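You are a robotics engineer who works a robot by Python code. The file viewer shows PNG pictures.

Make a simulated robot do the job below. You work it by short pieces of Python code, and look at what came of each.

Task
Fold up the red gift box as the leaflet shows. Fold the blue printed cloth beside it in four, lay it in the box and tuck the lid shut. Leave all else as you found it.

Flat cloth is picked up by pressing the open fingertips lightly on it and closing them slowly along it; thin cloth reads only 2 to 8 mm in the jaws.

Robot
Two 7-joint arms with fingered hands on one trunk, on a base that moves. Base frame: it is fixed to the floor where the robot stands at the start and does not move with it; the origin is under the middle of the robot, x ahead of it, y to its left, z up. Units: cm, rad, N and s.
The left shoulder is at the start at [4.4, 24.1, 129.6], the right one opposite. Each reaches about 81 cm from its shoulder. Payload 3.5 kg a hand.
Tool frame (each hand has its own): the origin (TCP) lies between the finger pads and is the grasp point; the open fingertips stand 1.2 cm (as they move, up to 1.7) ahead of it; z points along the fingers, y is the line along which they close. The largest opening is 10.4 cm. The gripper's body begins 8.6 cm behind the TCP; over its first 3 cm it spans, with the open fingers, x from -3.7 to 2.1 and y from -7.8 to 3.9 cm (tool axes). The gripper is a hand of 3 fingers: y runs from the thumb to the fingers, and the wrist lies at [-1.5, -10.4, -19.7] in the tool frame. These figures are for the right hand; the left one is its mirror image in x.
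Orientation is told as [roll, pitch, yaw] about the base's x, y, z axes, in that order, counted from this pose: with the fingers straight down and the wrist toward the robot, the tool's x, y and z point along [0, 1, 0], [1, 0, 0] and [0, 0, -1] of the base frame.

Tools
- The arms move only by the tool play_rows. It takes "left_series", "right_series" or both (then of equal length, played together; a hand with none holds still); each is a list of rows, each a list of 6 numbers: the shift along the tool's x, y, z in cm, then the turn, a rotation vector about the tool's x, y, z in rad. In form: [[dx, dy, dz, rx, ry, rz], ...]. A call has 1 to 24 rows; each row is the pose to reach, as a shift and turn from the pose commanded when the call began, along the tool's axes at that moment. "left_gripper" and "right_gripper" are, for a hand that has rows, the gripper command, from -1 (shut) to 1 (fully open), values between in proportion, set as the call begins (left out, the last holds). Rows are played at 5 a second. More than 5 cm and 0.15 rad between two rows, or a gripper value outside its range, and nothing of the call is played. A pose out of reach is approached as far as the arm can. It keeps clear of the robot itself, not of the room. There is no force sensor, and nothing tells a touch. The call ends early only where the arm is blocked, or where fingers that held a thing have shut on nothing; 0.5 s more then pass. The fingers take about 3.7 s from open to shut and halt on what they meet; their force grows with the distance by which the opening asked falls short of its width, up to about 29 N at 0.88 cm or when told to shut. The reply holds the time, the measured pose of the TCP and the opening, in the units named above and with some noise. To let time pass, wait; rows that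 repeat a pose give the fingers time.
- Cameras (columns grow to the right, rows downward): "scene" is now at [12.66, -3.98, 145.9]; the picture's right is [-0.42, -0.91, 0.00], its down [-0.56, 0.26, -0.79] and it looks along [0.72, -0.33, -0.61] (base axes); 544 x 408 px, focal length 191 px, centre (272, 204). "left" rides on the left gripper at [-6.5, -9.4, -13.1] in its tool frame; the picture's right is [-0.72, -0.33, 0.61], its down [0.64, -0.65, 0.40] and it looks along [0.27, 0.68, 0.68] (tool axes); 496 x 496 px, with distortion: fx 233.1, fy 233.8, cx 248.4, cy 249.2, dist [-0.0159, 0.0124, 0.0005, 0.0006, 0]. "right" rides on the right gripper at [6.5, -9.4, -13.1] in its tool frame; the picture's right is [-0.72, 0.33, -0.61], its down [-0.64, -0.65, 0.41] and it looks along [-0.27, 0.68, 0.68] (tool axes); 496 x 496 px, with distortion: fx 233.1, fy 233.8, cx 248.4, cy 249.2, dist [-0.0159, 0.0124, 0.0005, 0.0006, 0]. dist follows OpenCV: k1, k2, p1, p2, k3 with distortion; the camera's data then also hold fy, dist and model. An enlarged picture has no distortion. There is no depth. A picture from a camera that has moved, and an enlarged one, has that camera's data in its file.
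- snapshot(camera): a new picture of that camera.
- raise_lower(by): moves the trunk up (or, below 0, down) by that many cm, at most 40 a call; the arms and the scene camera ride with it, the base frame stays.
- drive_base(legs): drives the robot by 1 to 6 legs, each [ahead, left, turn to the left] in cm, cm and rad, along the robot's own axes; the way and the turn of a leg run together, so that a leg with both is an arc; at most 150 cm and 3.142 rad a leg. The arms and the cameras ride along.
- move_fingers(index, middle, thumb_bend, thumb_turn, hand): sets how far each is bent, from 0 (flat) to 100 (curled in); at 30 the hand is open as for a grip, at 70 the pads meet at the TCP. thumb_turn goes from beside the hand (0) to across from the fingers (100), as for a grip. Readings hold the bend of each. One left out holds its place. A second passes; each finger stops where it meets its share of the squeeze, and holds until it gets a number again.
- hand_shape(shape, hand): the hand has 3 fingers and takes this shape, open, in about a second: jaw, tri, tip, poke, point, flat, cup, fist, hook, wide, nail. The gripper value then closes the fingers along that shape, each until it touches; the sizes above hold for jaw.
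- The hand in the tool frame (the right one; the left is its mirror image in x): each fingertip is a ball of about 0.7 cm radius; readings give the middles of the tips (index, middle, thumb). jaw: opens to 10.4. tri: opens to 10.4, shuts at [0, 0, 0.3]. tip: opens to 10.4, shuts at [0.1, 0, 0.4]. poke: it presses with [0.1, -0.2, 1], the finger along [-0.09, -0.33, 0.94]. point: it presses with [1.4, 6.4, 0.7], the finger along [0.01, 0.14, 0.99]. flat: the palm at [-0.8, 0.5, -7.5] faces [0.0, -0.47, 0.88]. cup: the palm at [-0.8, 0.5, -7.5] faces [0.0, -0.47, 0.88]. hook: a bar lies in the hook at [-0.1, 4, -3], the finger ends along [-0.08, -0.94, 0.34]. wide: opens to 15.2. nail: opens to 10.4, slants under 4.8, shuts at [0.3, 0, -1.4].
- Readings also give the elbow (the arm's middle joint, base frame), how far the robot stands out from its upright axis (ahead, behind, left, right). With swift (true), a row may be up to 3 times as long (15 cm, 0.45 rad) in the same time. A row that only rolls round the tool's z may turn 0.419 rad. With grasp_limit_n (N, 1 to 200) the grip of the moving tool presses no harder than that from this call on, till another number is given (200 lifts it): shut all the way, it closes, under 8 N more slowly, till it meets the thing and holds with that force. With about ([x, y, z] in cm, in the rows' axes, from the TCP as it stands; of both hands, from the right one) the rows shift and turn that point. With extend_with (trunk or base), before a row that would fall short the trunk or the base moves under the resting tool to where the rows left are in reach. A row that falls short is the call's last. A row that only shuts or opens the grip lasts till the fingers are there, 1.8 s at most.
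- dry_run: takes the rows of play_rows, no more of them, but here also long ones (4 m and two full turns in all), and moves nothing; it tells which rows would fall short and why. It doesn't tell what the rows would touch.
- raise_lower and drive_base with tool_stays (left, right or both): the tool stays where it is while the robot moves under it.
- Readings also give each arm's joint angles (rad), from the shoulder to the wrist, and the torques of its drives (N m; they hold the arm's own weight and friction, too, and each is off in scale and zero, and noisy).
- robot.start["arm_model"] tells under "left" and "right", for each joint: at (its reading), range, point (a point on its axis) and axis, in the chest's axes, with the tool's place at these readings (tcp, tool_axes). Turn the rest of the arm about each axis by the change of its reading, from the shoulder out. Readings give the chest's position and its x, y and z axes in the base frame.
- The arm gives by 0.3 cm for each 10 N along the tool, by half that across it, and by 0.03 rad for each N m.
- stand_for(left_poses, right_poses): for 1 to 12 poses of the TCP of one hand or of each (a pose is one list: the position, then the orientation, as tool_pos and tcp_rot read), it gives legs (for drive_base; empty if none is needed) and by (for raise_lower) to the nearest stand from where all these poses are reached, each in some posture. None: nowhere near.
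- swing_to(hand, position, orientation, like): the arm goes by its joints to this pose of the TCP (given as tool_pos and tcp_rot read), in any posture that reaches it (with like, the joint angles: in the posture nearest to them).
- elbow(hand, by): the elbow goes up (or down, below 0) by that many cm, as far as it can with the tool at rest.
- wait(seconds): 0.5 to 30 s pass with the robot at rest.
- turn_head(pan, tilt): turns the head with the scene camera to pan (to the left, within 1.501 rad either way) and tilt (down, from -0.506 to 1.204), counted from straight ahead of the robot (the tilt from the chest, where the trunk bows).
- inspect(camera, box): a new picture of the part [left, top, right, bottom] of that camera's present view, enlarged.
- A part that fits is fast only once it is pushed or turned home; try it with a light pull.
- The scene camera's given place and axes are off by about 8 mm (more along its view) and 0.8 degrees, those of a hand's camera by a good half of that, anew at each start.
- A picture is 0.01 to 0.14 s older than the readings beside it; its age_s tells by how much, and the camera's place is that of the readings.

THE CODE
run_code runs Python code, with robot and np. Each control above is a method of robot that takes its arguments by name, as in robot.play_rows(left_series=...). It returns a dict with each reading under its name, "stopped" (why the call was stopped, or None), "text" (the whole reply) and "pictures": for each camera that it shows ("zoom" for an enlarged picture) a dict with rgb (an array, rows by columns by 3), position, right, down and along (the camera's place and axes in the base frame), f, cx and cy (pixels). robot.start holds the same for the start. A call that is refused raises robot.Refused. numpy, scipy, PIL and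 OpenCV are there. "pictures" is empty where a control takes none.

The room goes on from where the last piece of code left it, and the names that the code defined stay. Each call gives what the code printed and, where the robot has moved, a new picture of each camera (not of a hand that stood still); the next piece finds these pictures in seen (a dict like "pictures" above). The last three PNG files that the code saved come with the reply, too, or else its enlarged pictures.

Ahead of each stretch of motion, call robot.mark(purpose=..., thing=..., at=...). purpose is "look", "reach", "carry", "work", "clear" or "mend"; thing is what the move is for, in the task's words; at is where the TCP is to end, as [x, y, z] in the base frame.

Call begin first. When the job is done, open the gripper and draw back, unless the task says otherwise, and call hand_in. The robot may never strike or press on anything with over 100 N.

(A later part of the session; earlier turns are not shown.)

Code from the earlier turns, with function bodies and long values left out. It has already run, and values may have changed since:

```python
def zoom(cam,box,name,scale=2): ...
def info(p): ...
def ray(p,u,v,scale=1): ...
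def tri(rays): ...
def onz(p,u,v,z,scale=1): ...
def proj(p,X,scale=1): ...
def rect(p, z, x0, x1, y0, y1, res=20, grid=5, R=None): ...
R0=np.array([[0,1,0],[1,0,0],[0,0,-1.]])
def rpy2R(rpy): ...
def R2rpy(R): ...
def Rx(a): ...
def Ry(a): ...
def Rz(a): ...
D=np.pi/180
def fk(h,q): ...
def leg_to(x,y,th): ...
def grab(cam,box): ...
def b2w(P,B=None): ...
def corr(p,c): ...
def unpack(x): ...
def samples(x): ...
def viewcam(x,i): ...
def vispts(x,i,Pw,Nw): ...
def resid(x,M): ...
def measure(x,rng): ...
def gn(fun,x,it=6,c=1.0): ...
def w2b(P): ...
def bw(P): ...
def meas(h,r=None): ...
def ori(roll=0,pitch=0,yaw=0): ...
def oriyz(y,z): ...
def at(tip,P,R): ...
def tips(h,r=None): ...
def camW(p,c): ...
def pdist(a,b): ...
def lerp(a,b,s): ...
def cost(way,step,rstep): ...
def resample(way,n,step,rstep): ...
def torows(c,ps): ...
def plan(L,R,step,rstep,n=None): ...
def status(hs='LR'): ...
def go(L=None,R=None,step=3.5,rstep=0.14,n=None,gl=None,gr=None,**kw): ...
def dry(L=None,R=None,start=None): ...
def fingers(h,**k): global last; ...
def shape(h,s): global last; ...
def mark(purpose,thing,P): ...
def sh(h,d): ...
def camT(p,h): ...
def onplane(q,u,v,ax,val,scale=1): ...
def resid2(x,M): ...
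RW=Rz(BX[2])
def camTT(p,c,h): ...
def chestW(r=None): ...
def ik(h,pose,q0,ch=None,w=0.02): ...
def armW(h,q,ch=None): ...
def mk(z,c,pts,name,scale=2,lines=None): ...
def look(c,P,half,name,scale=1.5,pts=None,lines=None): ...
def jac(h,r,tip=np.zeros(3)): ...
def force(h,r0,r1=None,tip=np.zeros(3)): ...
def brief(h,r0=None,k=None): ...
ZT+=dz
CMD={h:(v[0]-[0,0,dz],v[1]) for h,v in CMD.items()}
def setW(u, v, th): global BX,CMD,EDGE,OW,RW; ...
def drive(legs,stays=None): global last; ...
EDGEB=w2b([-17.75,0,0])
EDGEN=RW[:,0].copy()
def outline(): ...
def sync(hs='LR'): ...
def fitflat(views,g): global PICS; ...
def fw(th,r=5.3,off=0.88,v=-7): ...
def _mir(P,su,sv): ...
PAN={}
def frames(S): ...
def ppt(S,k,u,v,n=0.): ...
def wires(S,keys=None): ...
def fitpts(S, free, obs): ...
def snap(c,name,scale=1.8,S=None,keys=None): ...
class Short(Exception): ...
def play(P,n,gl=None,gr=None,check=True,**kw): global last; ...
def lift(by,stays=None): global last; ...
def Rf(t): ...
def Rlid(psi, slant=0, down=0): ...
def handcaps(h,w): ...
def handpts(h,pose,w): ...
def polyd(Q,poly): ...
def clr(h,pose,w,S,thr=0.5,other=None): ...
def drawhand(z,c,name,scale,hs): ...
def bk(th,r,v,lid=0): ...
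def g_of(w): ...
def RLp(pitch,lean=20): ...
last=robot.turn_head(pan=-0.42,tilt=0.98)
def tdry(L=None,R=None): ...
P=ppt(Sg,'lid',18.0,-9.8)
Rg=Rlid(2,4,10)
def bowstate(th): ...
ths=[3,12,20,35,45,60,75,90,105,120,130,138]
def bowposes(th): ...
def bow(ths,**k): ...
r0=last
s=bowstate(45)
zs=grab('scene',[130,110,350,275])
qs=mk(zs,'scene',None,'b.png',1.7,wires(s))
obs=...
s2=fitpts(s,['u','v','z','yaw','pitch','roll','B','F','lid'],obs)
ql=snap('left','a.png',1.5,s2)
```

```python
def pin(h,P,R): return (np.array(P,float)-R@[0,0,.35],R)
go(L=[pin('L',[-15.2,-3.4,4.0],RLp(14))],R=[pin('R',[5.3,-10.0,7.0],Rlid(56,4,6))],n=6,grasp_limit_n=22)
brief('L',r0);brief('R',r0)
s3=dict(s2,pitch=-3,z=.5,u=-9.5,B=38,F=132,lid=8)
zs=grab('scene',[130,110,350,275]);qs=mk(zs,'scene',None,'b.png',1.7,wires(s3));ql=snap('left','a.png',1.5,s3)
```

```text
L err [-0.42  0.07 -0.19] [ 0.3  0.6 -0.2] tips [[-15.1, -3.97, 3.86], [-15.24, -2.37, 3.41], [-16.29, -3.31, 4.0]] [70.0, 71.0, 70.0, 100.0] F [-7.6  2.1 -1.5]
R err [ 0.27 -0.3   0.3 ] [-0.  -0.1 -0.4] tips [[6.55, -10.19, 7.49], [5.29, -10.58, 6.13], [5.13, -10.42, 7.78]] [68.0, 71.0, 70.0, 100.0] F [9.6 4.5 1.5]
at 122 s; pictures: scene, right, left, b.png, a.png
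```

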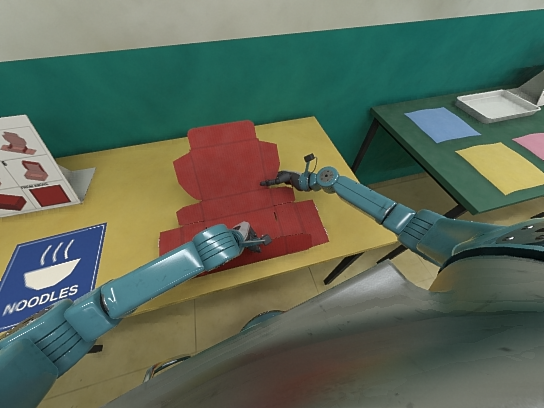

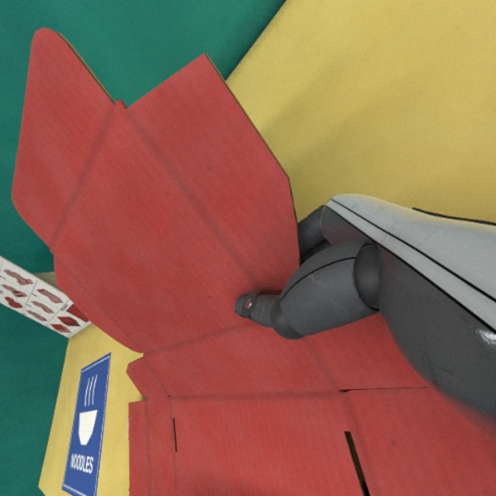

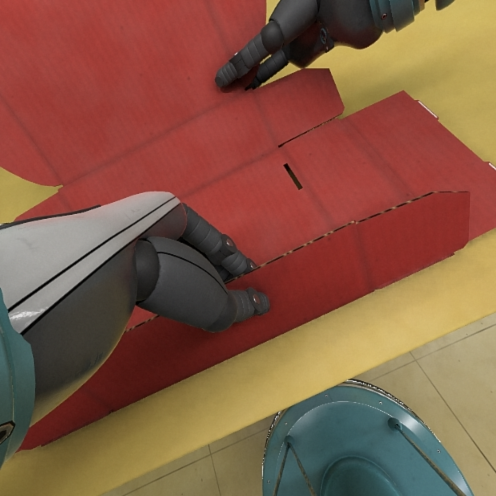

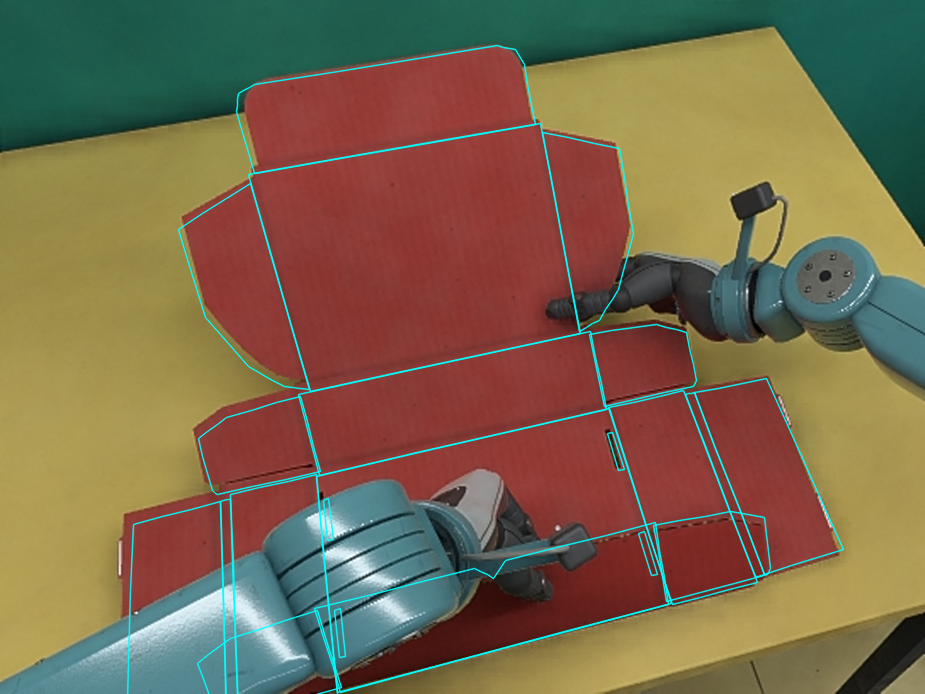

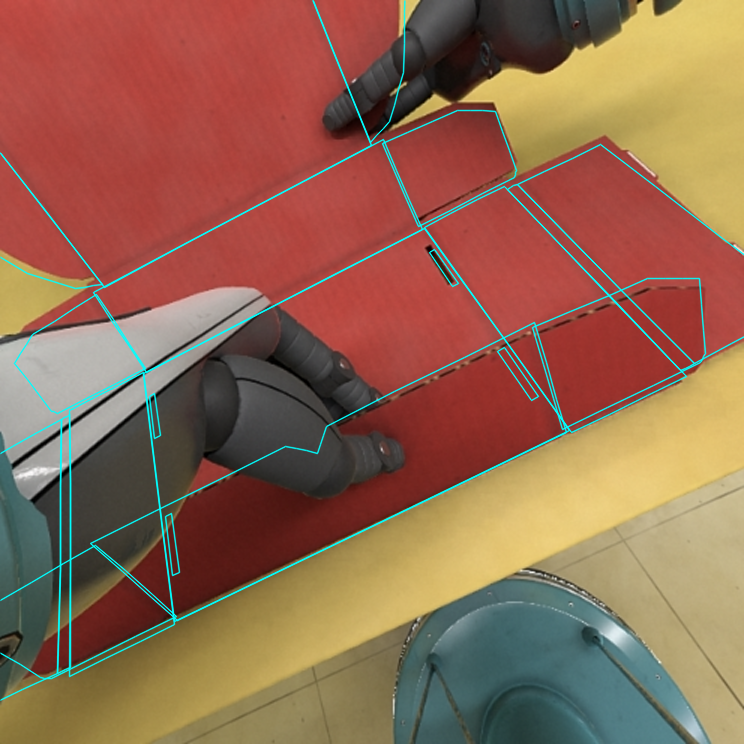

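```python
def bowR(th,uc,r=8.55):
    t=th*D;P=[uc+r*np.cos(t),-10.0,0.135+r*np.sin(t)]
    return pin('R',P,Rlid(np.interp(th,[45,90,115,138],[56,90,106,117]),np.interp(th,[45,90,138],[4,8,20]),np.interp(th,[45,90,138],[6,0,-10])))
ths=np.linspace(55,97,9)
play({'R':[bowR(t,np.interp(t,[55,97],[-0.6,-0.7])) for t in ths],'L':[pin('L',[-15.0,-3.4,np.interp(t,[55,97],[4.0,4.1])],RLp(np.interp(t,[55,97],[14,3]))) for t in ths]},len(ths))
brief('L',r0);brief('R',r0)
s3=dict(s2,pitch=0,z=0,u=-9.3,B=90,F=122,lid=8,roll=0)
zs=grab('scene',[130,90,370,270]);qs=mk(zs,'scene',None,'b.png',1.7,wires(s3));ql=snap('left','a.png',1.5,s3)
```

```text
L err [-0.13 -0.03  0.13] [-0.1  0.3 -0.3] tips [[-14.64, -4.07, 4.38], [-14.61, -2.39, 3.85], [-15.85, -3.28, 4.43]] [70.0, 71.0, 70.0, 100.0] F [-4.2  1.6  3.4]
R err [-0.07 -0.09  0.28] [-0.2 -0.1 -0.1] tips [[-1.62, -10.03, 9.5], [-1.02, -10.41, 7.85], [-2.62, -10.16, 8.41]] [71.0, 71.0, 70.0, 100.0] F [9.2 8.7 2.6]
at 124 s; pictures: scene, right, left, b.png, a.png
```

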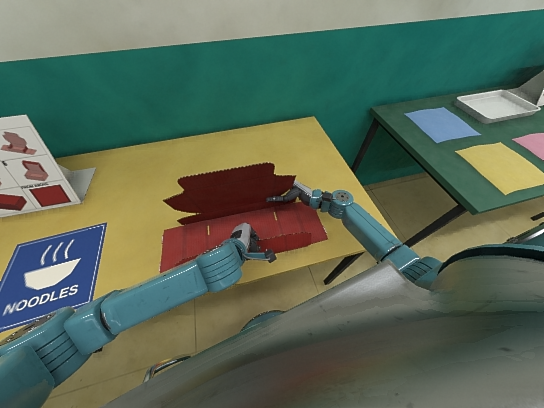

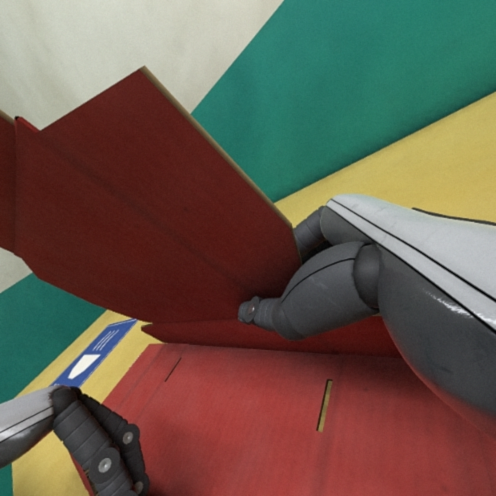

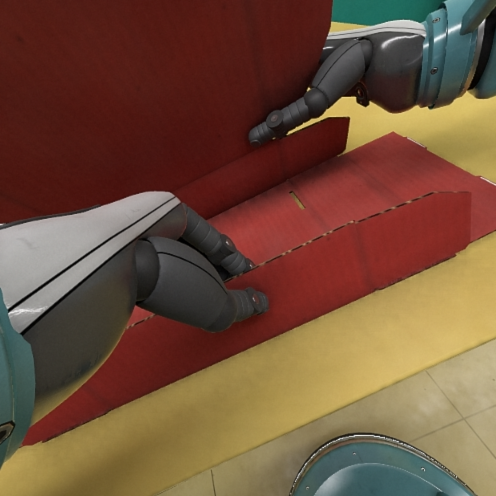

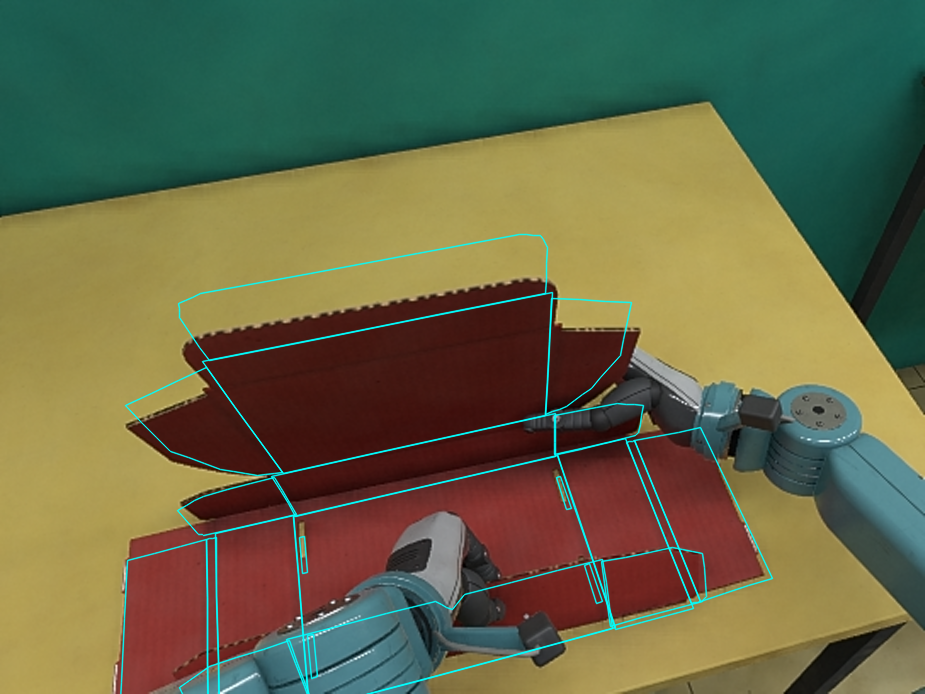

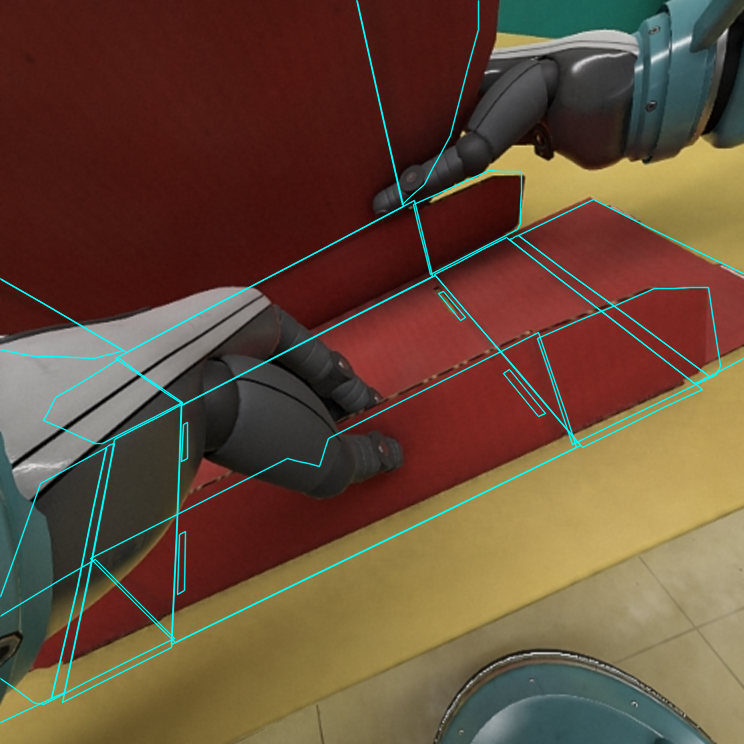

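```python
ths=np.linspace(103,139,8)
play({'R':[bowR(t,-0.3,8.5) for t in ths],'L':[pin('L',[-14.9,-3.4,4.1],RLp(np.interp(t,[97,125],[3,-10]))) for t in ths]},len(ths))
brief('L',r0);brief('R',r0)
s3=dict(u=-8.9,yaw=-3,B=135,F=118,lid=0)
qr=snap('right','b.png',1.5,s3);ql=snap('left','a.png',1.5,s3)
```

```text
L err [-0.36 -0.12  0.35] [-0.2  0.9 -0.4] tips [[-14.82, -4.16, 4.7], [-14.67, -2.49, 4.18], [-15.95, -3.5, 4.35]] [70.0, 71.0, 70.0, 100.0] F [-4.2 -1.8  2.4]
R err [ 0.3  -0.15  0.55] [ 0.7 -1.3 -0.8] tips [[-6.37, -9.93, 6.88], [-5.03, -10.39, 5.79], [-6.99, -10.52, 5.57]] [71.0, 69.0, 69.0, 100.0] F [15.4  6.1  6.9]
at 127 s; pictures: scene, right, left, b.png, a.png
```

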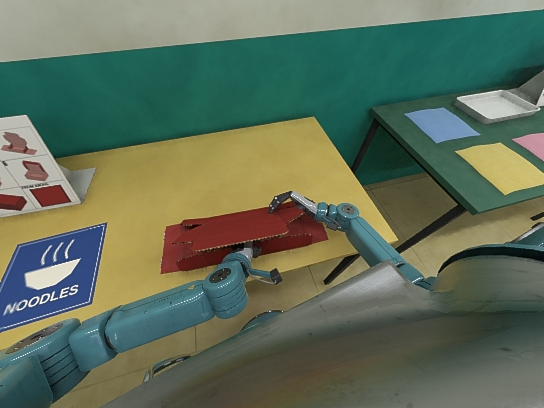

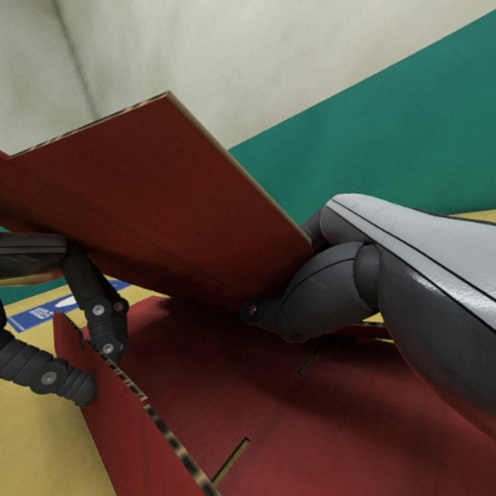

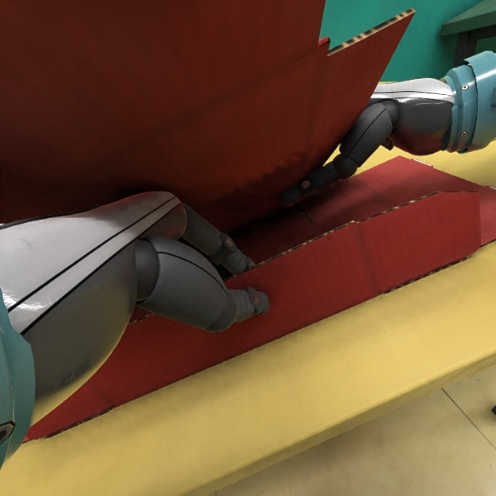

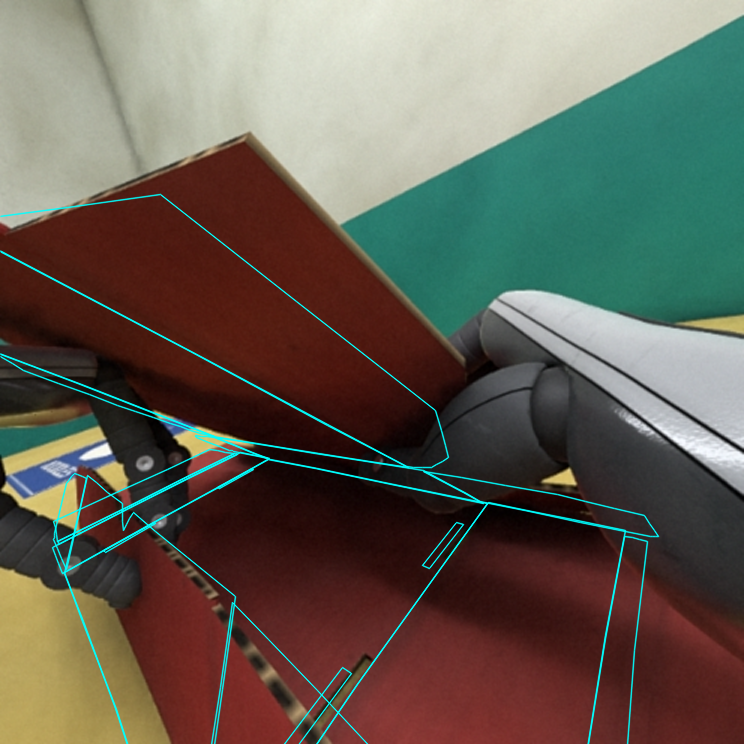

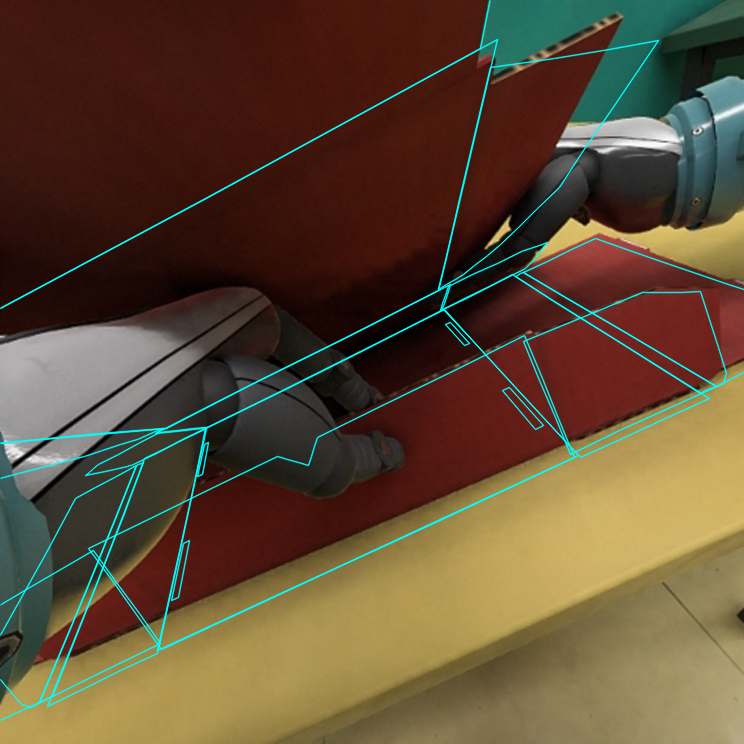

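```python
ths=np.linspace(132,78,9)
play({'R':[bowR(t,np.interp(t,[78,110,139],[3.4,1.4,-0.3]),8.6) for t in ths],'L':[pin('L',[-14.9,-3.4,np.interp(t,[78,139],[4.6,4.1])],RLp(np.interp(t,[78,139],[-14,-10]))) for t in ths]},len(ths))
mark('clear','lid of the red gift box',[4,-21,9])
go(R=[sh('R',[0,0,0.01])],n=2,gr=g_of(3.6))
go(R=[sh('R',[0.2,-9.5,0.5])],step=2.5)
s3=dict(u=-4.9,yaw=-3,B=74,F=74,lid=0)
zs=grab('scene',[130,90,370,270]);qs=mk(zs,'scene',None,'b.png',1.7,wires(s3));qr=snap('right','a.png',1.5,s3)
```

```text
at 132 s; pictures: scene, right, left, b.png, a.png
```

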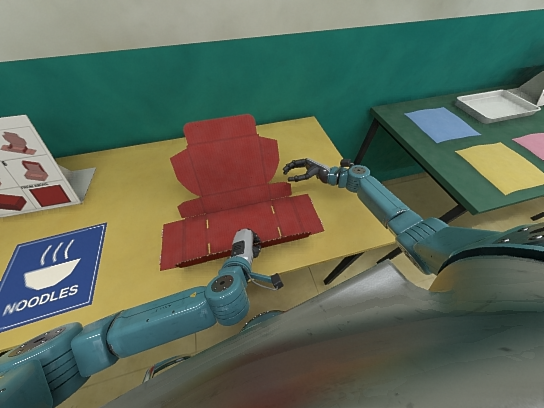

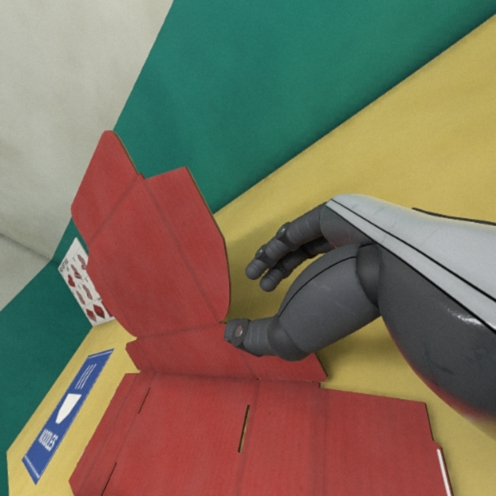

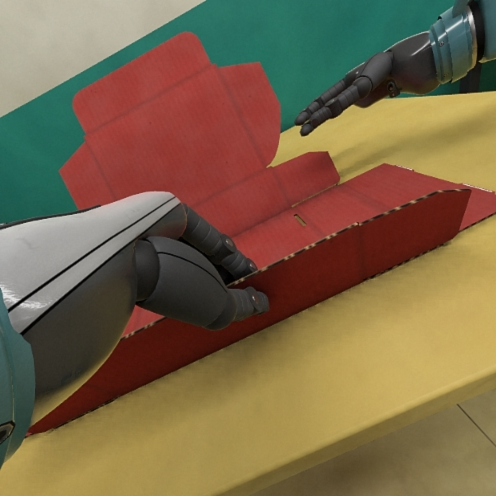

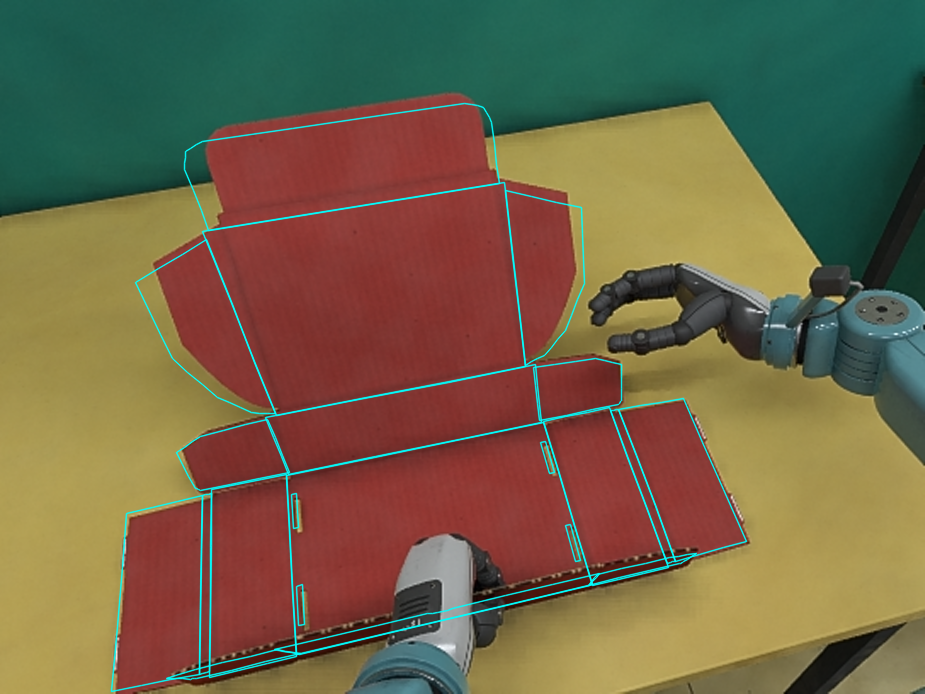

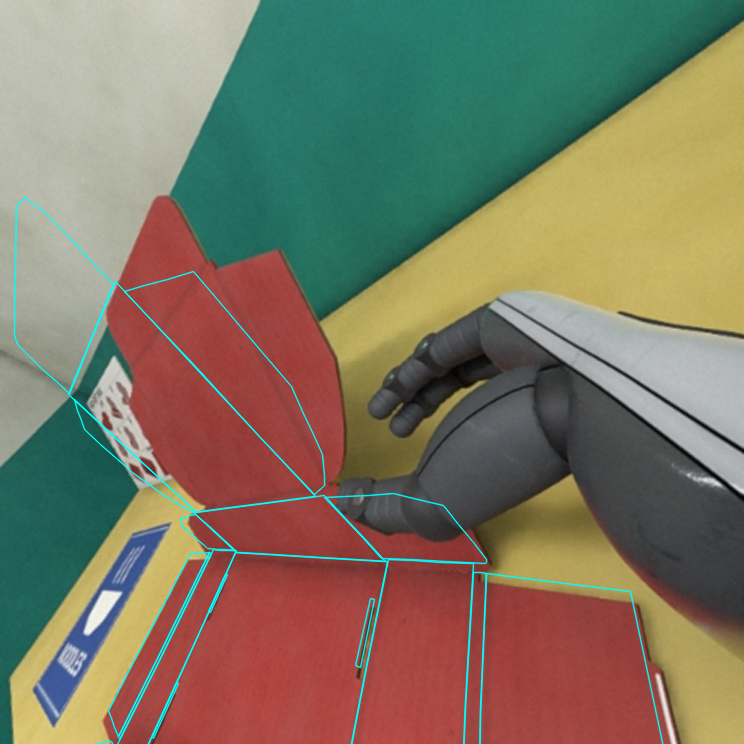

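```python
ql=camW(seen['left'],'left')
obs=[(qs,1.7,(128,517),'iL',8.1,26.5),(qs,1.7,(686,398),'iR',8.1,-26.5),(qs,1.7,(749,542),'iR',-8.1,-26.5),(qs,1.7,(154,262),'dL',29.6,17.1),(qs,1.7,(567,193),'dR',29.6,-17.1),(qs,1.7,(181,449),'eBL',13.7,20.3),(qs,1.7,(621,358),'eBR',13.7,-20.3),(qs,1.7,(697,549),'eFR',-13.7,-20.3),(qs,1.7,(495,170),'lid',32.55,-11.18),(qs,1.7,(219,215),'lid',32.55,11.18),
(qr,1.5,(278,251),'dR',29.6,-17.1),(qr,1.5,(636,604),'iR',8.1,-26.5),(qr,1.5,(214,262),'lid',32.55,-11.18),(ql,1,(260,62),'dR',29.6,-17.1),(ql,1,(59,170),'dL',29.6,17.1),(ql,1,(327,151),'eBR',13.7,-20.3),(ql,1,(385,164),'iR',8.1,-26.5),(ql,1,(360,224),'F',-15.5,-12.1),(ql,1,(470,189),'eFR',-13.7,-20.3)]
S=fitpts(s3,['u','v','yaw','B','F','lid','dR'],obs)
```

```text
{'u': -5.3, 'v': -0.2, 'yaw': -2.8, 'B': 58.9, 'F': 80.3, 'lid': -0.1, 'dR': -1.2} res [ 0.    0.06 -0.03  0.24  0.09  0.16 -0.05  0.08 -0.03  0.04 -0.05 -0.06
 -0.14  0.24  0.08  0.05 -0.09 -0.15 -0.12 -0.2   0.02 -0.11  0.07 -0.11
 -0.32 -0.32 -0.13 -0.03  0.23  0.27  0.09 -0.08 -0.04 -0.22 -0.08 -0.06
  0.07 -0.08]
at 132 s; pictures: none, as the robot has not moved
```

```python
nE=RW.T@EDGEN;aE=np.arctan2(nE[1],nE[0]);print('edge normal in W',aE/D,'box yaw',S['yaw'],bw(EDGEB))
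def robotW():
    c,Rc=chestW();a=np.arctan2(Rc[1,0],Rc[0,0]);p=bw([*last['robot x, y, heading'][:2],ZT]);return p[0],p[1],a
def legW(u,v,a):
    x0,y0,t0=robotW();d=Rz(-t0)[:2,:2]@np.array([u-x0,v-y0]);a=a-t0
    if abs(a)>1e-4:
        V=np.array([[np.sin(a),-(1-np.cos(a))],[1-np.cos(a),np.sin(a)]])/a;d=np.linalg.solve(V,d)
    return [float(d[0]),float(d[1]),float(a)]
print(robotW())
tgt=bw(EDGEB)+nE*7.0;tgt=tgt+np.array([-nE[1],nE[0],0])*((np.array([S['u'],S['v'],0])-tgt)@[-nE[1],nE[0],0]);print(tgt)
rb=tgt-nE*43
mark('carry','red gift box, to the table edge',tgt+[-9.8,-3.2,5])
sync('R');go(R=[sh('R',[-3,-2,3])],n=2)
drive([legW(rb[0],rb[1],aE)],'left');sync();print(robotW())
dR=Rz(aE-S['yaw']*D);c0=np.array([S['u'],S['v'],0])
go(L=[(tgt+dR@(CMD['L'][0]-c0),dR@CMD['L'][1])],step=2)
last=robot.turn_head(pan=0.0,tilt=0.98)
setW(tgt[0],tgt[1],aE);S=dict(F=78,B=59)
zs=grab('scene',[170,130,380,290]);qs=mk(zs,'scene',None,'b.png',1.8,wires(S))
```

```text
edge normal in W -2.1538963240213866 box yaw -2.8473451489610984 [-22.877   0.382   0.   ]
(np.float64(-50.08927191541342), np.float64(0.789828167453539), np.float64(0.12075475271338103))
[-15.878   0.221   0.   ]
moved [-8.78  0.49  0.08] -9.02 None
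(np.float64(-58.987059364484104), np.float64(1.6432205222120206), np.float64(-0.03666842913742857))
Traceback (most recent call last):
  File "code70", line 16, in <module>
    go(L=[(tgt+dR@(CMD['L'][0]-c0),dR@CMD['L'][1])],step=2)
    ~~^^^^^^^^^^^^^^^^^^^^^^^^^^^^^^^^^^^^^^^^^^^^^^^^^^^^^
Short: 6 rows: left hand would fall short: row 6 (row 6: the arm would meet the robot's body; short by 0.3 cm and 0.0 rad; the last pose is in reach with the trunk moved by 5.0 cm; with extend_with the robot looks for a place from which the rows are in reach)
left
at 136 s; pictures: scene, right
```

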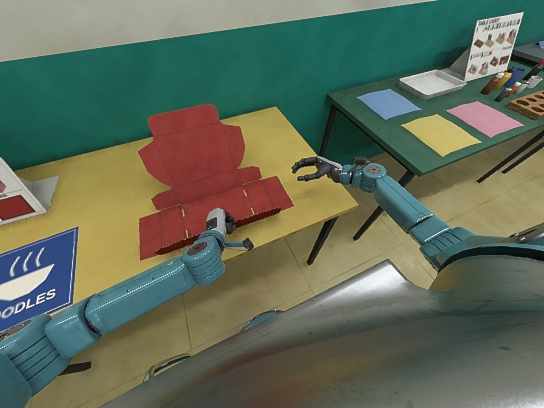

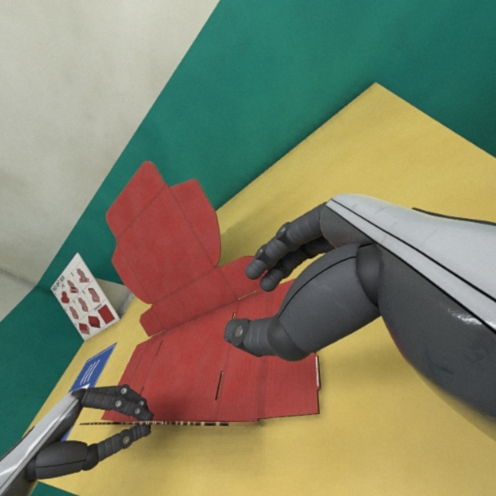

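```python
go(L=[(tgt+dR@(CMD['L'][0]-c0),Ry(5*D)@dR@CMD['L'][1])],step=2)
last=robot.turn_head(pan=0.0,tilt=0.98)
setW(tgt[0],tgt[1],aE);S=dict(F=78,B=59)
zs=grab('scene',[170,130,380,290]);qs=mk(zs,'scene',None,'b.png',1.8,wires(S))
```

```text
at 139 s; pictures: scene, left, b.png
```

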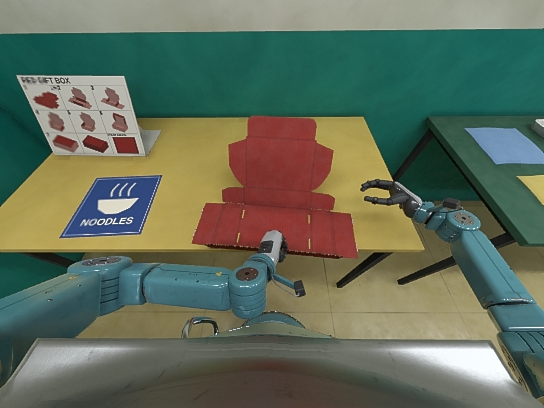

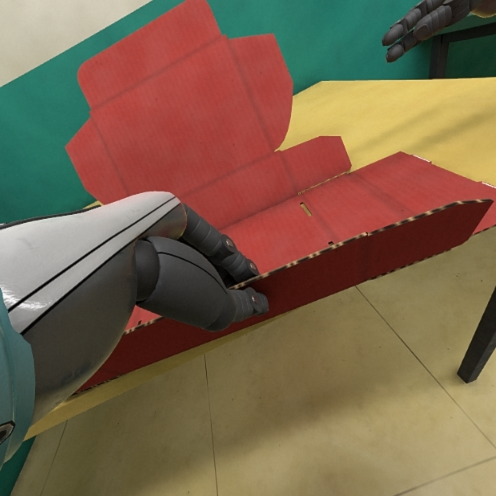

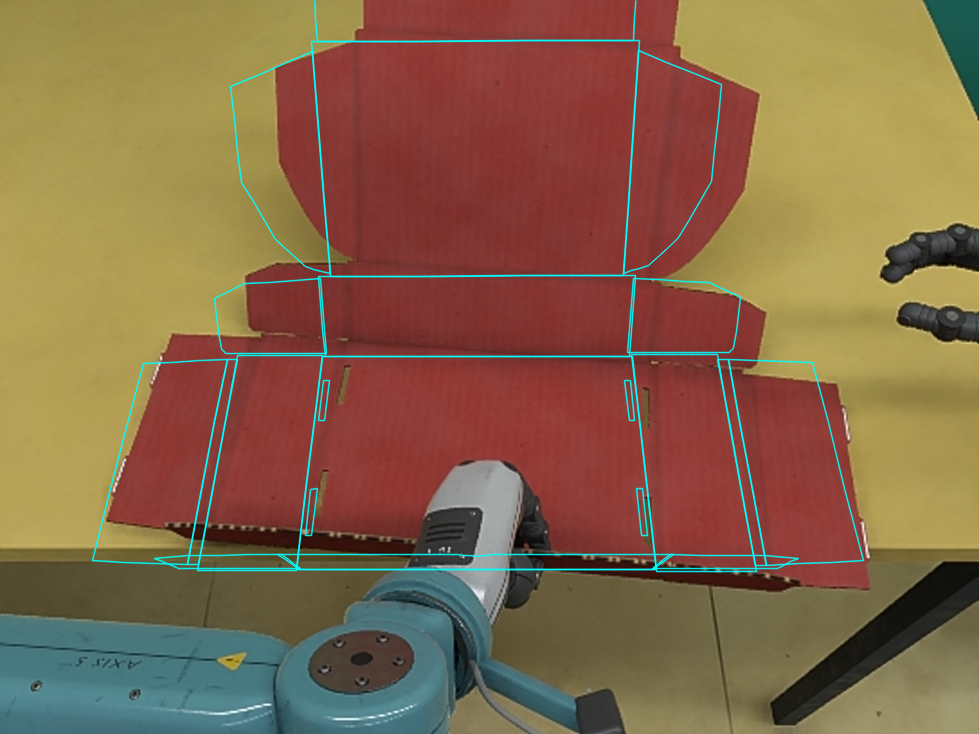

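```python
obs=[(qs,1.8,(172,334),'iL',8.1,26.5),(qs,1.8,(106,521),'iL',-8.1,26.5),(qs,1.8,(837,384),'iR',8.1,-26.5),(qs,1.8,(869,589),'iR',-8.1,-26.5),(qs,1.8,(759,94),'dR',29.6,-17.1),(qs,1.8,(276,67),'dL',29.6,17.1),(qs,1.8,(165,523),'eFL',-13.7,20.3),(qs,1.8,(800,584),'eFR',-13.7,-20.3)]
S=fitpts(S,['u','v','yaw','B','F'],obs)
go(L=[(CMD['L'][0]+[-0.2,-1.0,0],Rz(7*D)@CMD['L'][1])],n=3)
zs=grab('scene',[170,130,380,290]);qs=mk(zs,'scene',None,'b.png',1.8,wires(dict(S,u=0,v=-1.2,yaw=0)))
```

```text
{'u': 0.4, 'v': -0.9, 'yaw': -5.3, 'B': 56.6, 'F': 76.9} res [-0.03 -0.06 -0.05 -0.04  0.05  0.    0.08  0.02  0.04  0.02  0.04 -0.02
 -0.18  0.11  0.05 -0.14]
Traceback (most recent call last):
  File "code72", line 3, in <module>
    go(L=[(CMD['L'][0]+[-0.2,-1.0,0],Rz(7*D)@CMD['L'][1])],n=3)
    ~~^^^^^^^^^^^^^^^^^^^^^^^^^^^^^^^^^^^^^^^^^^^^^^^^^^^^^^^^^
Short: 3 rows: left hand would fall short: row 2, 3 (row 2: the arm would meet the robot's body; short by 0.4 cm and 0.052 rad; the last pose is in reach with the trunk moved by 5.0 cm; with extend_with the robot looks for a place from which the rows are in reach)
left
at 139 s; pictures: scene
```

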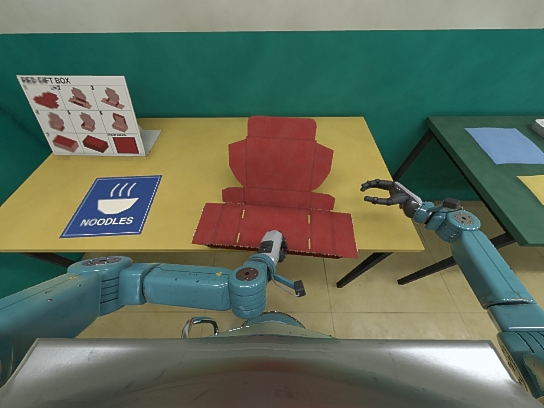

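```python
go(L=[(CMD['L'][0]+[-0.2,-1.0,0],Rz(7*D)@Ry(7*D)@CMD['L'][1])],n=3)
zs=grab('scene',[170,130,380,290]);qs=mk(zs,'scene',None,'b.png',1.8,wires(dict(S,u=0,v=-1.2,yaw=0)))
```

```text
at 139 s; pictures: scene, left, b.png
```

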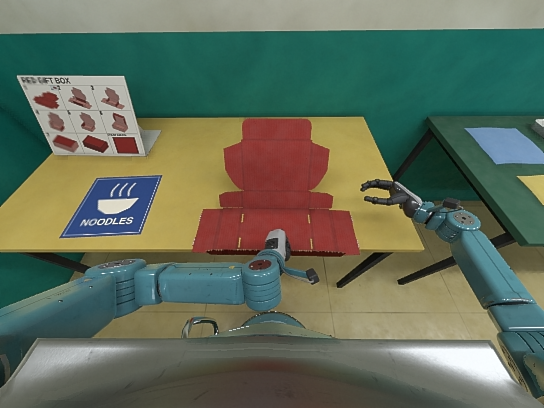

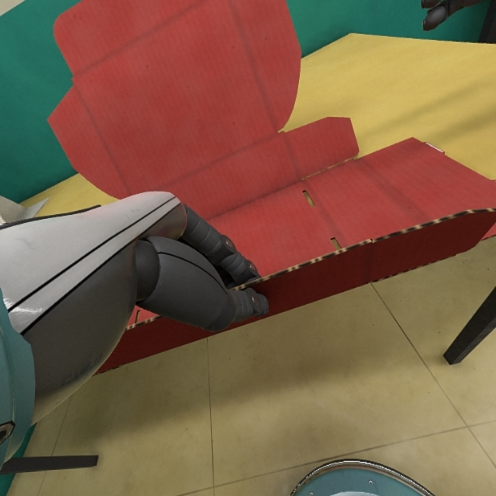

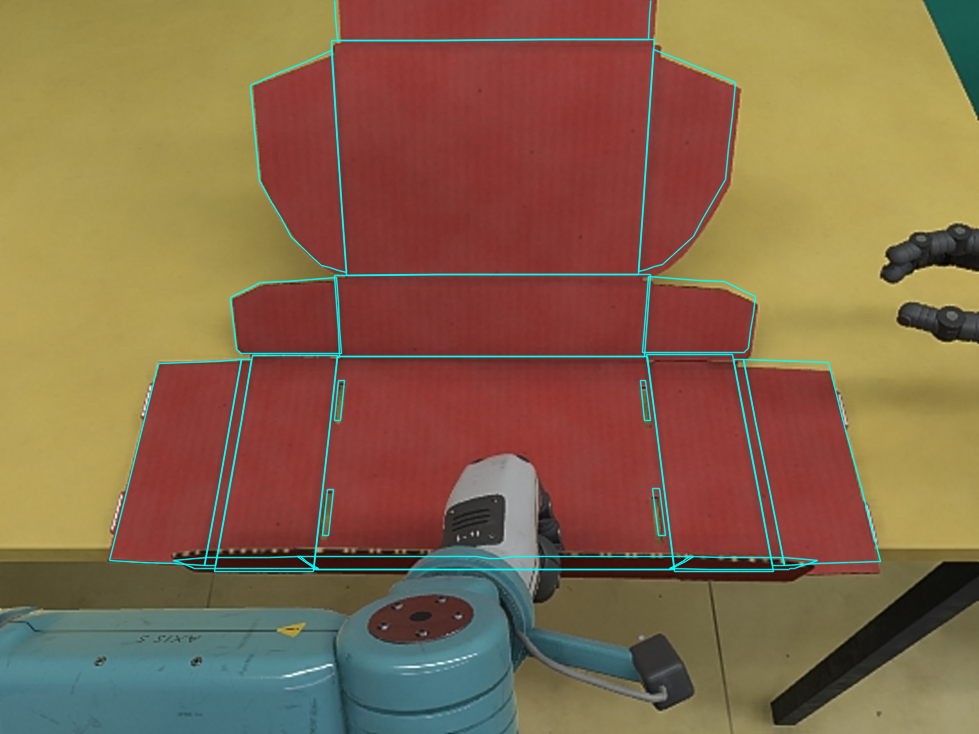

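```python
lib5='''
def pushpose(h,S,k,uv,R,w=0.4,side=-1,ref=(0,0,.35),gap=0.0,keys=None):
    # slide the hand along the panel's normal until it just touches
    T=frames(S);Rk,tk=T[k];n=Rk[:,2]*side;P0=Rk@np.array([uv[0],uv[1],0])+tk
    for off in np.arange(6,0,-0.05):
        pose=(P0+n*off-R@np.array(ref),R);P,Rr,_=handpts(h,pose,w)
        if min((polyd((P-T[j][1])@T[j][0],PAN[j][3])-Rr-.135).min() for j in (keys or [k]))<=gap: break
    return pose
def Rside(h,lean,yaw=0,pitch=0):
    # y along +u, hand leaning out to its own side; yaw>0 turns the fingers inward
    s=1 if h=='R' else -1
    return Rz(s*yaw*D)@Ry(pitch*D)@Rx(s*lean*D)@R0
'''
exec(lib5);open('lib5.py','w').write(lib5)
setW(-0.35,-1.2,-0.8*D);S=dict(F=77,B=57)
def earpath(h,fb,S):
    sv=1 if h=='L' else -1;su=-1 if fb=='F' else 1;k='e'+fb+h;out=[]
    for a in (-8,10,25,40,55,70,85,100,115,127,137):
        s=dict(S);s[k]=a
        s[fb]=S[fb]+np.interp(a,[-8,0,15,45,90,137],[0,0,12,13,0,-3] if fb=='B' else [0,0,8,8,0,-3])
        R=Rside(h,np.interp(a,[0,90],[45,38]),np.interp(a,[0,90,137],[-20,0,15] if fb=='F' else [12,0,-15]))
        out.append((s,pushpose(h,s,k,(su*12.0,sv*17.6),R)))
    return out
HL=(np.array([0,3,0.7]),ori(0,0,-90))
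for fb in 'BF':
    ep=earpath('R',fb,dict(S,eBR=0 if fb=='B' else 70))
    for s,p in ep: print(fb,s['e'+fb+'R'],p[0].round(1),clr('R',p,.4,s,.7,('L',HL,10.4)))
```

```text
B -8 [ 15.6 -17.1  -0.1] {'eBR:t1': -0.0, 'eBR:t2': 0.6, 'table:i2': 0.1, 'table:i3': -0.7, 'table:m1': 0.2, 'table:m2': -1.3, 'table:m3': -1.9, 'table:t2': 0.2, 'table:t3': -1.0}
B 10 [ 12.  -18.3   2.5] {'eBR:t1': 0.3, 'eBR:t2': -0.0, 'eBR:t3': 0.3}
B 25 [  9.6 -18.3   3.6] {'eBR:t2': -0.0, 'eBR:t3': 0.2}
B 40 [  7.7 -17.6   4.3] {'eBR:t2': -0.0, 'eBR:t3': 0.1}
B 55 [  6.4 -16.4   5. ] {'eBR:i3': 0.3, 'eBR:t2': 0.1, 'eBR:t3': -0.0}
B 70 [  5.8 -15.1   5.6] {'eBR:i2': 0.6, 'eBR:i3': -0.0, 'eBR:t2': 0.5, 'eBR:t3': 0.0}
B 85 [  5.7 -14.    6.1] {'eBR:i2': 0.6, 'eBR:i3': -0.0, 'eBR:t3': 0.4}
B 100 [  5.7 -12.6   6.4] {'eBR:i2': 0.6, 'eBR:i3': -0.0, 'eBR:t3': 0.7}
B 115 [  5.8 -11.    6.4] {'eBR:i2': 0.6, 'eBR:i3': -0.0}
B 127 [ 6.2 -9.9  6.2] {'eBR:i2': 0.6, 'eBR:i3': -0.0}
B 137 [ 6.6 -9.   6. ] {'eBR:i2': 0.6, 'eBR:i3': -0.0, 'eBR:m3': 0.6}
F -8 [-13.9 -17.3   2.6] {'eFR:i1': 0.1, 'eFR:i2': 0.2, 'eFR:m1': 0.0, 'eFR:m2': -0.0}
F 10 [-10.8 -18.2   3.4] {'eFR:i1': 0.3, 'eFR:i2': -0.0, 'eFR:i3': 0.2, 'eFR:m2': 0.1, 'eFR:m3': 0.4}
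F 25 [ -8.6 -18.2   3.7] {'eFR:i1': 0.7, 'eFR:i2': -0.0, 'eFR:i3': 0.1, 'eFR:m2': 0.3, 'eFR:m3': 0.5}
F 40 [ -6.8 -17.7   3.9] {'eFR:i2': -0.0, 'eFR:i3': 0.0, 'eFR:m2': 0.6, 'eFR:m3': 0.7}
F 55 [ -5.5 -16.8   4.1] {'eFR:i2': 0.1, 'eFR:i3': -0.0}
F 70 [ -4.5 -15.6   4.4] {'eFR:i2': 0.3, 'eFR:i3': -0.0}
F 85 [ -4.  -14.1   4.8] {'eFR:i2': 0.5, 'eFR:i3': -0.0, 'eFR:t3': 0.6}
F 100 [ -3.9 -12.4   5. ] {'eFR:i3': -0.0, 'eFR:t3': 0.3}
F 115 [ -4.1 -10.7   5. ] {'eFR:i3': 0.0, 'eFR:t3': -0.0}
F 127 [-4.5 -9.7  5. ] {'eFR:i3': 0.3, 'eFR:t3': -0.0}
F 137 [-4.9 -8.9  4.9] {'eFR:i3': 0.5, 'eFR:t2': 0.6, 'eFR:t3': -0.0}
at 139 s; pictures: none, as the robot has not moved
```

```python
sync()
mark('reach','back right ear of the red gift box',[17,-18,3.2])
go(L=[sh('L',[0,0,0.02])],n=2,gl=1.0,grasp_limit_n=15)
Rb=Rside('R',45,12)
go(L=[sh('L',[1,0.5,5]),(np.array([-4,2,10.]),ori(0,0,-50)),(np.array([0,3,8.]),ori(0,0,-85)),(np.array([0,3,2.2]),ori(0,0,-90))],
   R=[(np.array([17,-25,9.]),Rside('R',55,8)),(np.array([17.2,-18.2,3.3]),Rb)],gr=g_of(0.4),step=2.5)
r0=last
go(L=[HL],n=2);brief('L',r0);brief('R');print(last['left_gripper_width'],last['right_gripper_width'])
zs=grab('scene',[170,130,380,290]);qs=mk(zs,'scene',tips('R'),'b.png',1.6,wires(S))
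```

```text
Traceback (most recent call last):
  File "code75", line 5, in <module>
    go(L=[sh('L',[1,0.5,5]),(np.array([-4,2,10.]),ori(0,0,-50)),(np.array([0,3,8.]),ori(0,0,-85)),(np.array([0,3,2.2]),ori(0,0,-90))],
    ~~^^^^^^^^^^^^^^^^^^^^^^^^^^^^^^^^^^^^^^^^^^^^^^^^^^^^^^^^^^^^^^^^^^^^^^^^^^^^^^^^^^^^^^^^^^^^^^^^^^^^^^^^^^^^^^^^^^^^^^^^^^^^^^^^
Short: 17 rows: left hand would fall short: row 2 (row 2: the arm would meet the robot's body; short by 0.8 cm and 0.0 rad; another posture of the arm reaches the last pose; with extend_with the robot looks for a place from which the rows are in reach)
left
at 142 s; pictures: scene, left
```

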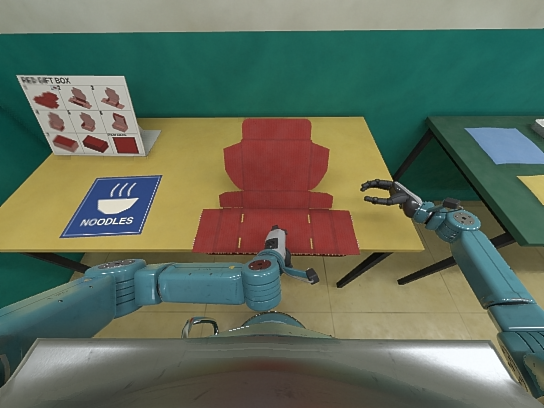

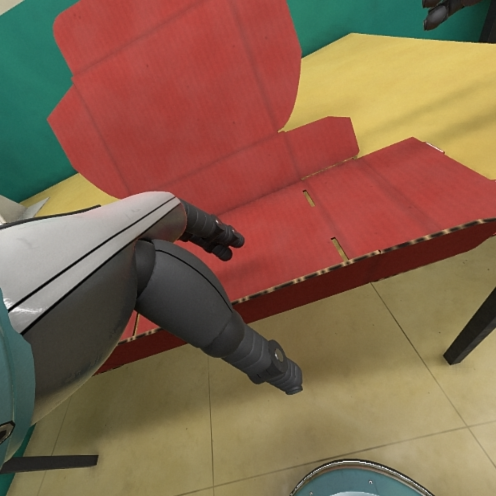

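```python
go(L=[(CMD['L'][0]+[2.2,1.5,4],Rz(-10*D)@CMD['L'][1]),(np.array([-3,2,10.]),ori(0,0,-50)),(np.array([0,3,8.]),ori(0,0,-85)),(np.array([0,3,2.2]),ori(0,0,-90))],
   R=[(np.array([17,-25,9.]),Rside('R',55,8)),(np.array([17.2,-18.2,3.3]),Rb)],gr=g_of(0.4),step=2.5)
r0=last
go(L=[HL],n=2);brief('L',r0);brief('R');print(last['left_gripper_width'],last['right_gripper_width'])
zs=grab('scene',[170,130,380,290]);qs=mk(zs,'scene',tips('R'),'b.png',1.6,wires(S))
```

```text
L err [ 0.01 -0.05  0.5 ] [-1.5 -0.1  0.7] tips [[-0.49, -2.97, 1.09], [1.13, -2.9, 1.06], [-0.02, 8.85, 0.85]] [30.0, 31.0, 33.0, 97.0] F [-0.5  2.7 13.2]
R err [-0.09  0.08  0.07] [-0. -0. -0.] tips [[17.82, -17.17, 3.42], [18.02, -18.4, 2.29], [16.08, -18.18, 3.1]] [68.0, 69.0, 69.0, 100.0] 
9.8 0.28
at 147 s; pictures: scene, right, left, b.png
```

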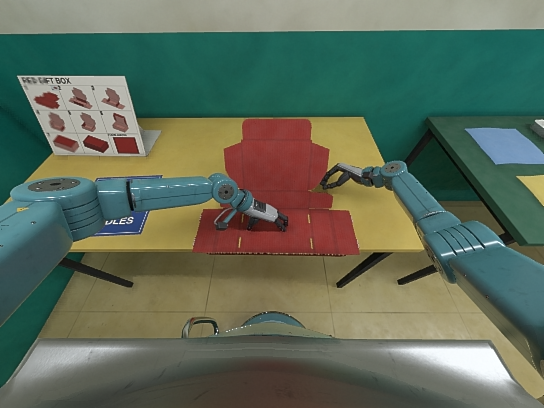

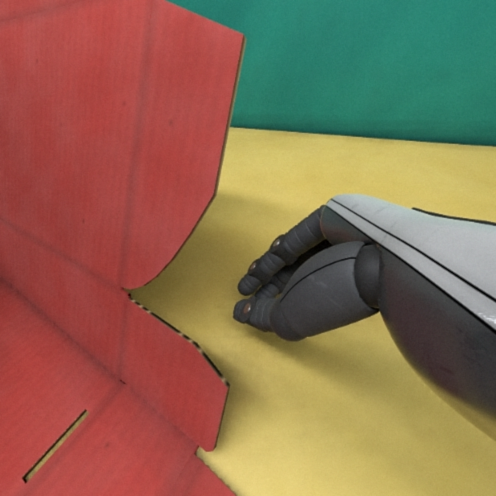

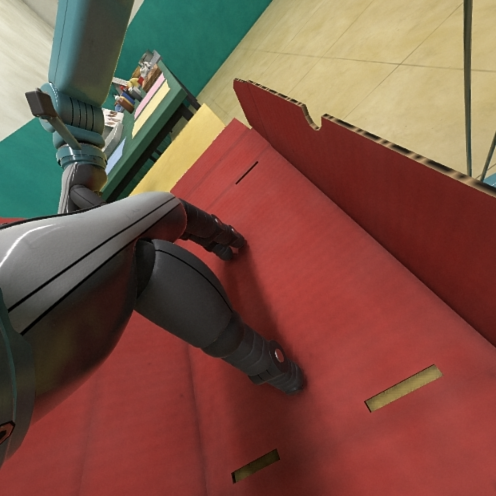

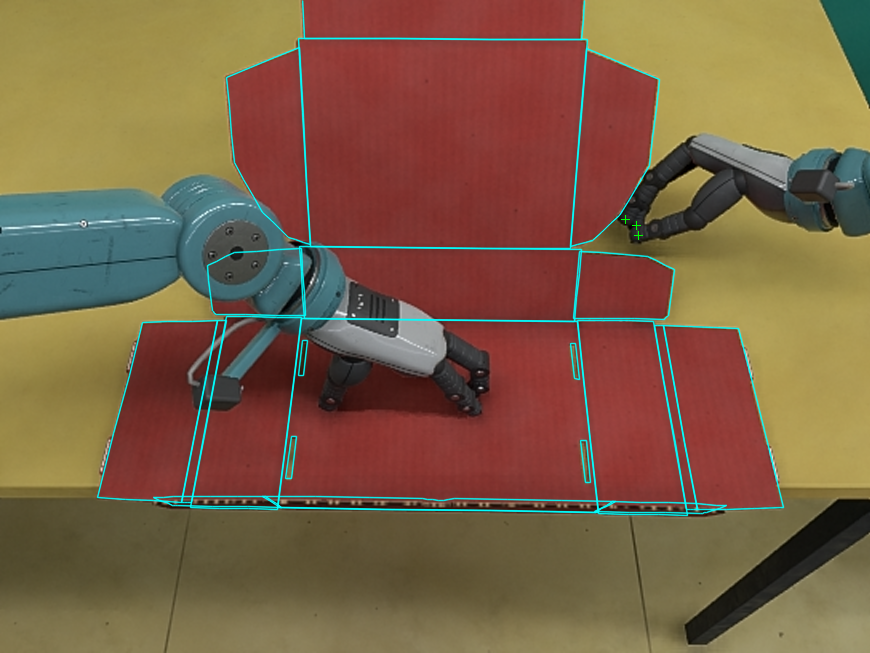

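```python
ep=earpath('R','B',S)
mark('work','back right ear of the red gift box',ep[-1][1][0])
go(R=[(np.array([14,-18.0,3.0]),Rb),(ep[1][1][0]+[0,0.3,0.4],ep[1][1][1])]+[p for s,p in ep[2:5]],step=1.5);brief('L',r0)
zs=grab('scene',[240,140,380,260]);qs=mk(zs,'scene',tips('R'),'b.png',1.5,wires(ep[4][0]))
qr=snap('right','a.png',1.4,ep[4][0],['eBR','B'])
```

```text
L err [ 0.08 -0.14  0.5 ] [-1.3 -0.1  0.7] tips [[-0.42, -3.06, 1.08], [1.28, -3.15, 1.08], [0.02, 8.59, 0.97]] [30.0, 29.0, 38.0, 97.0] F [ 0.8  0.3 11.7]
at 151 s; pictures: scene, right, left, b.png, a.png
```

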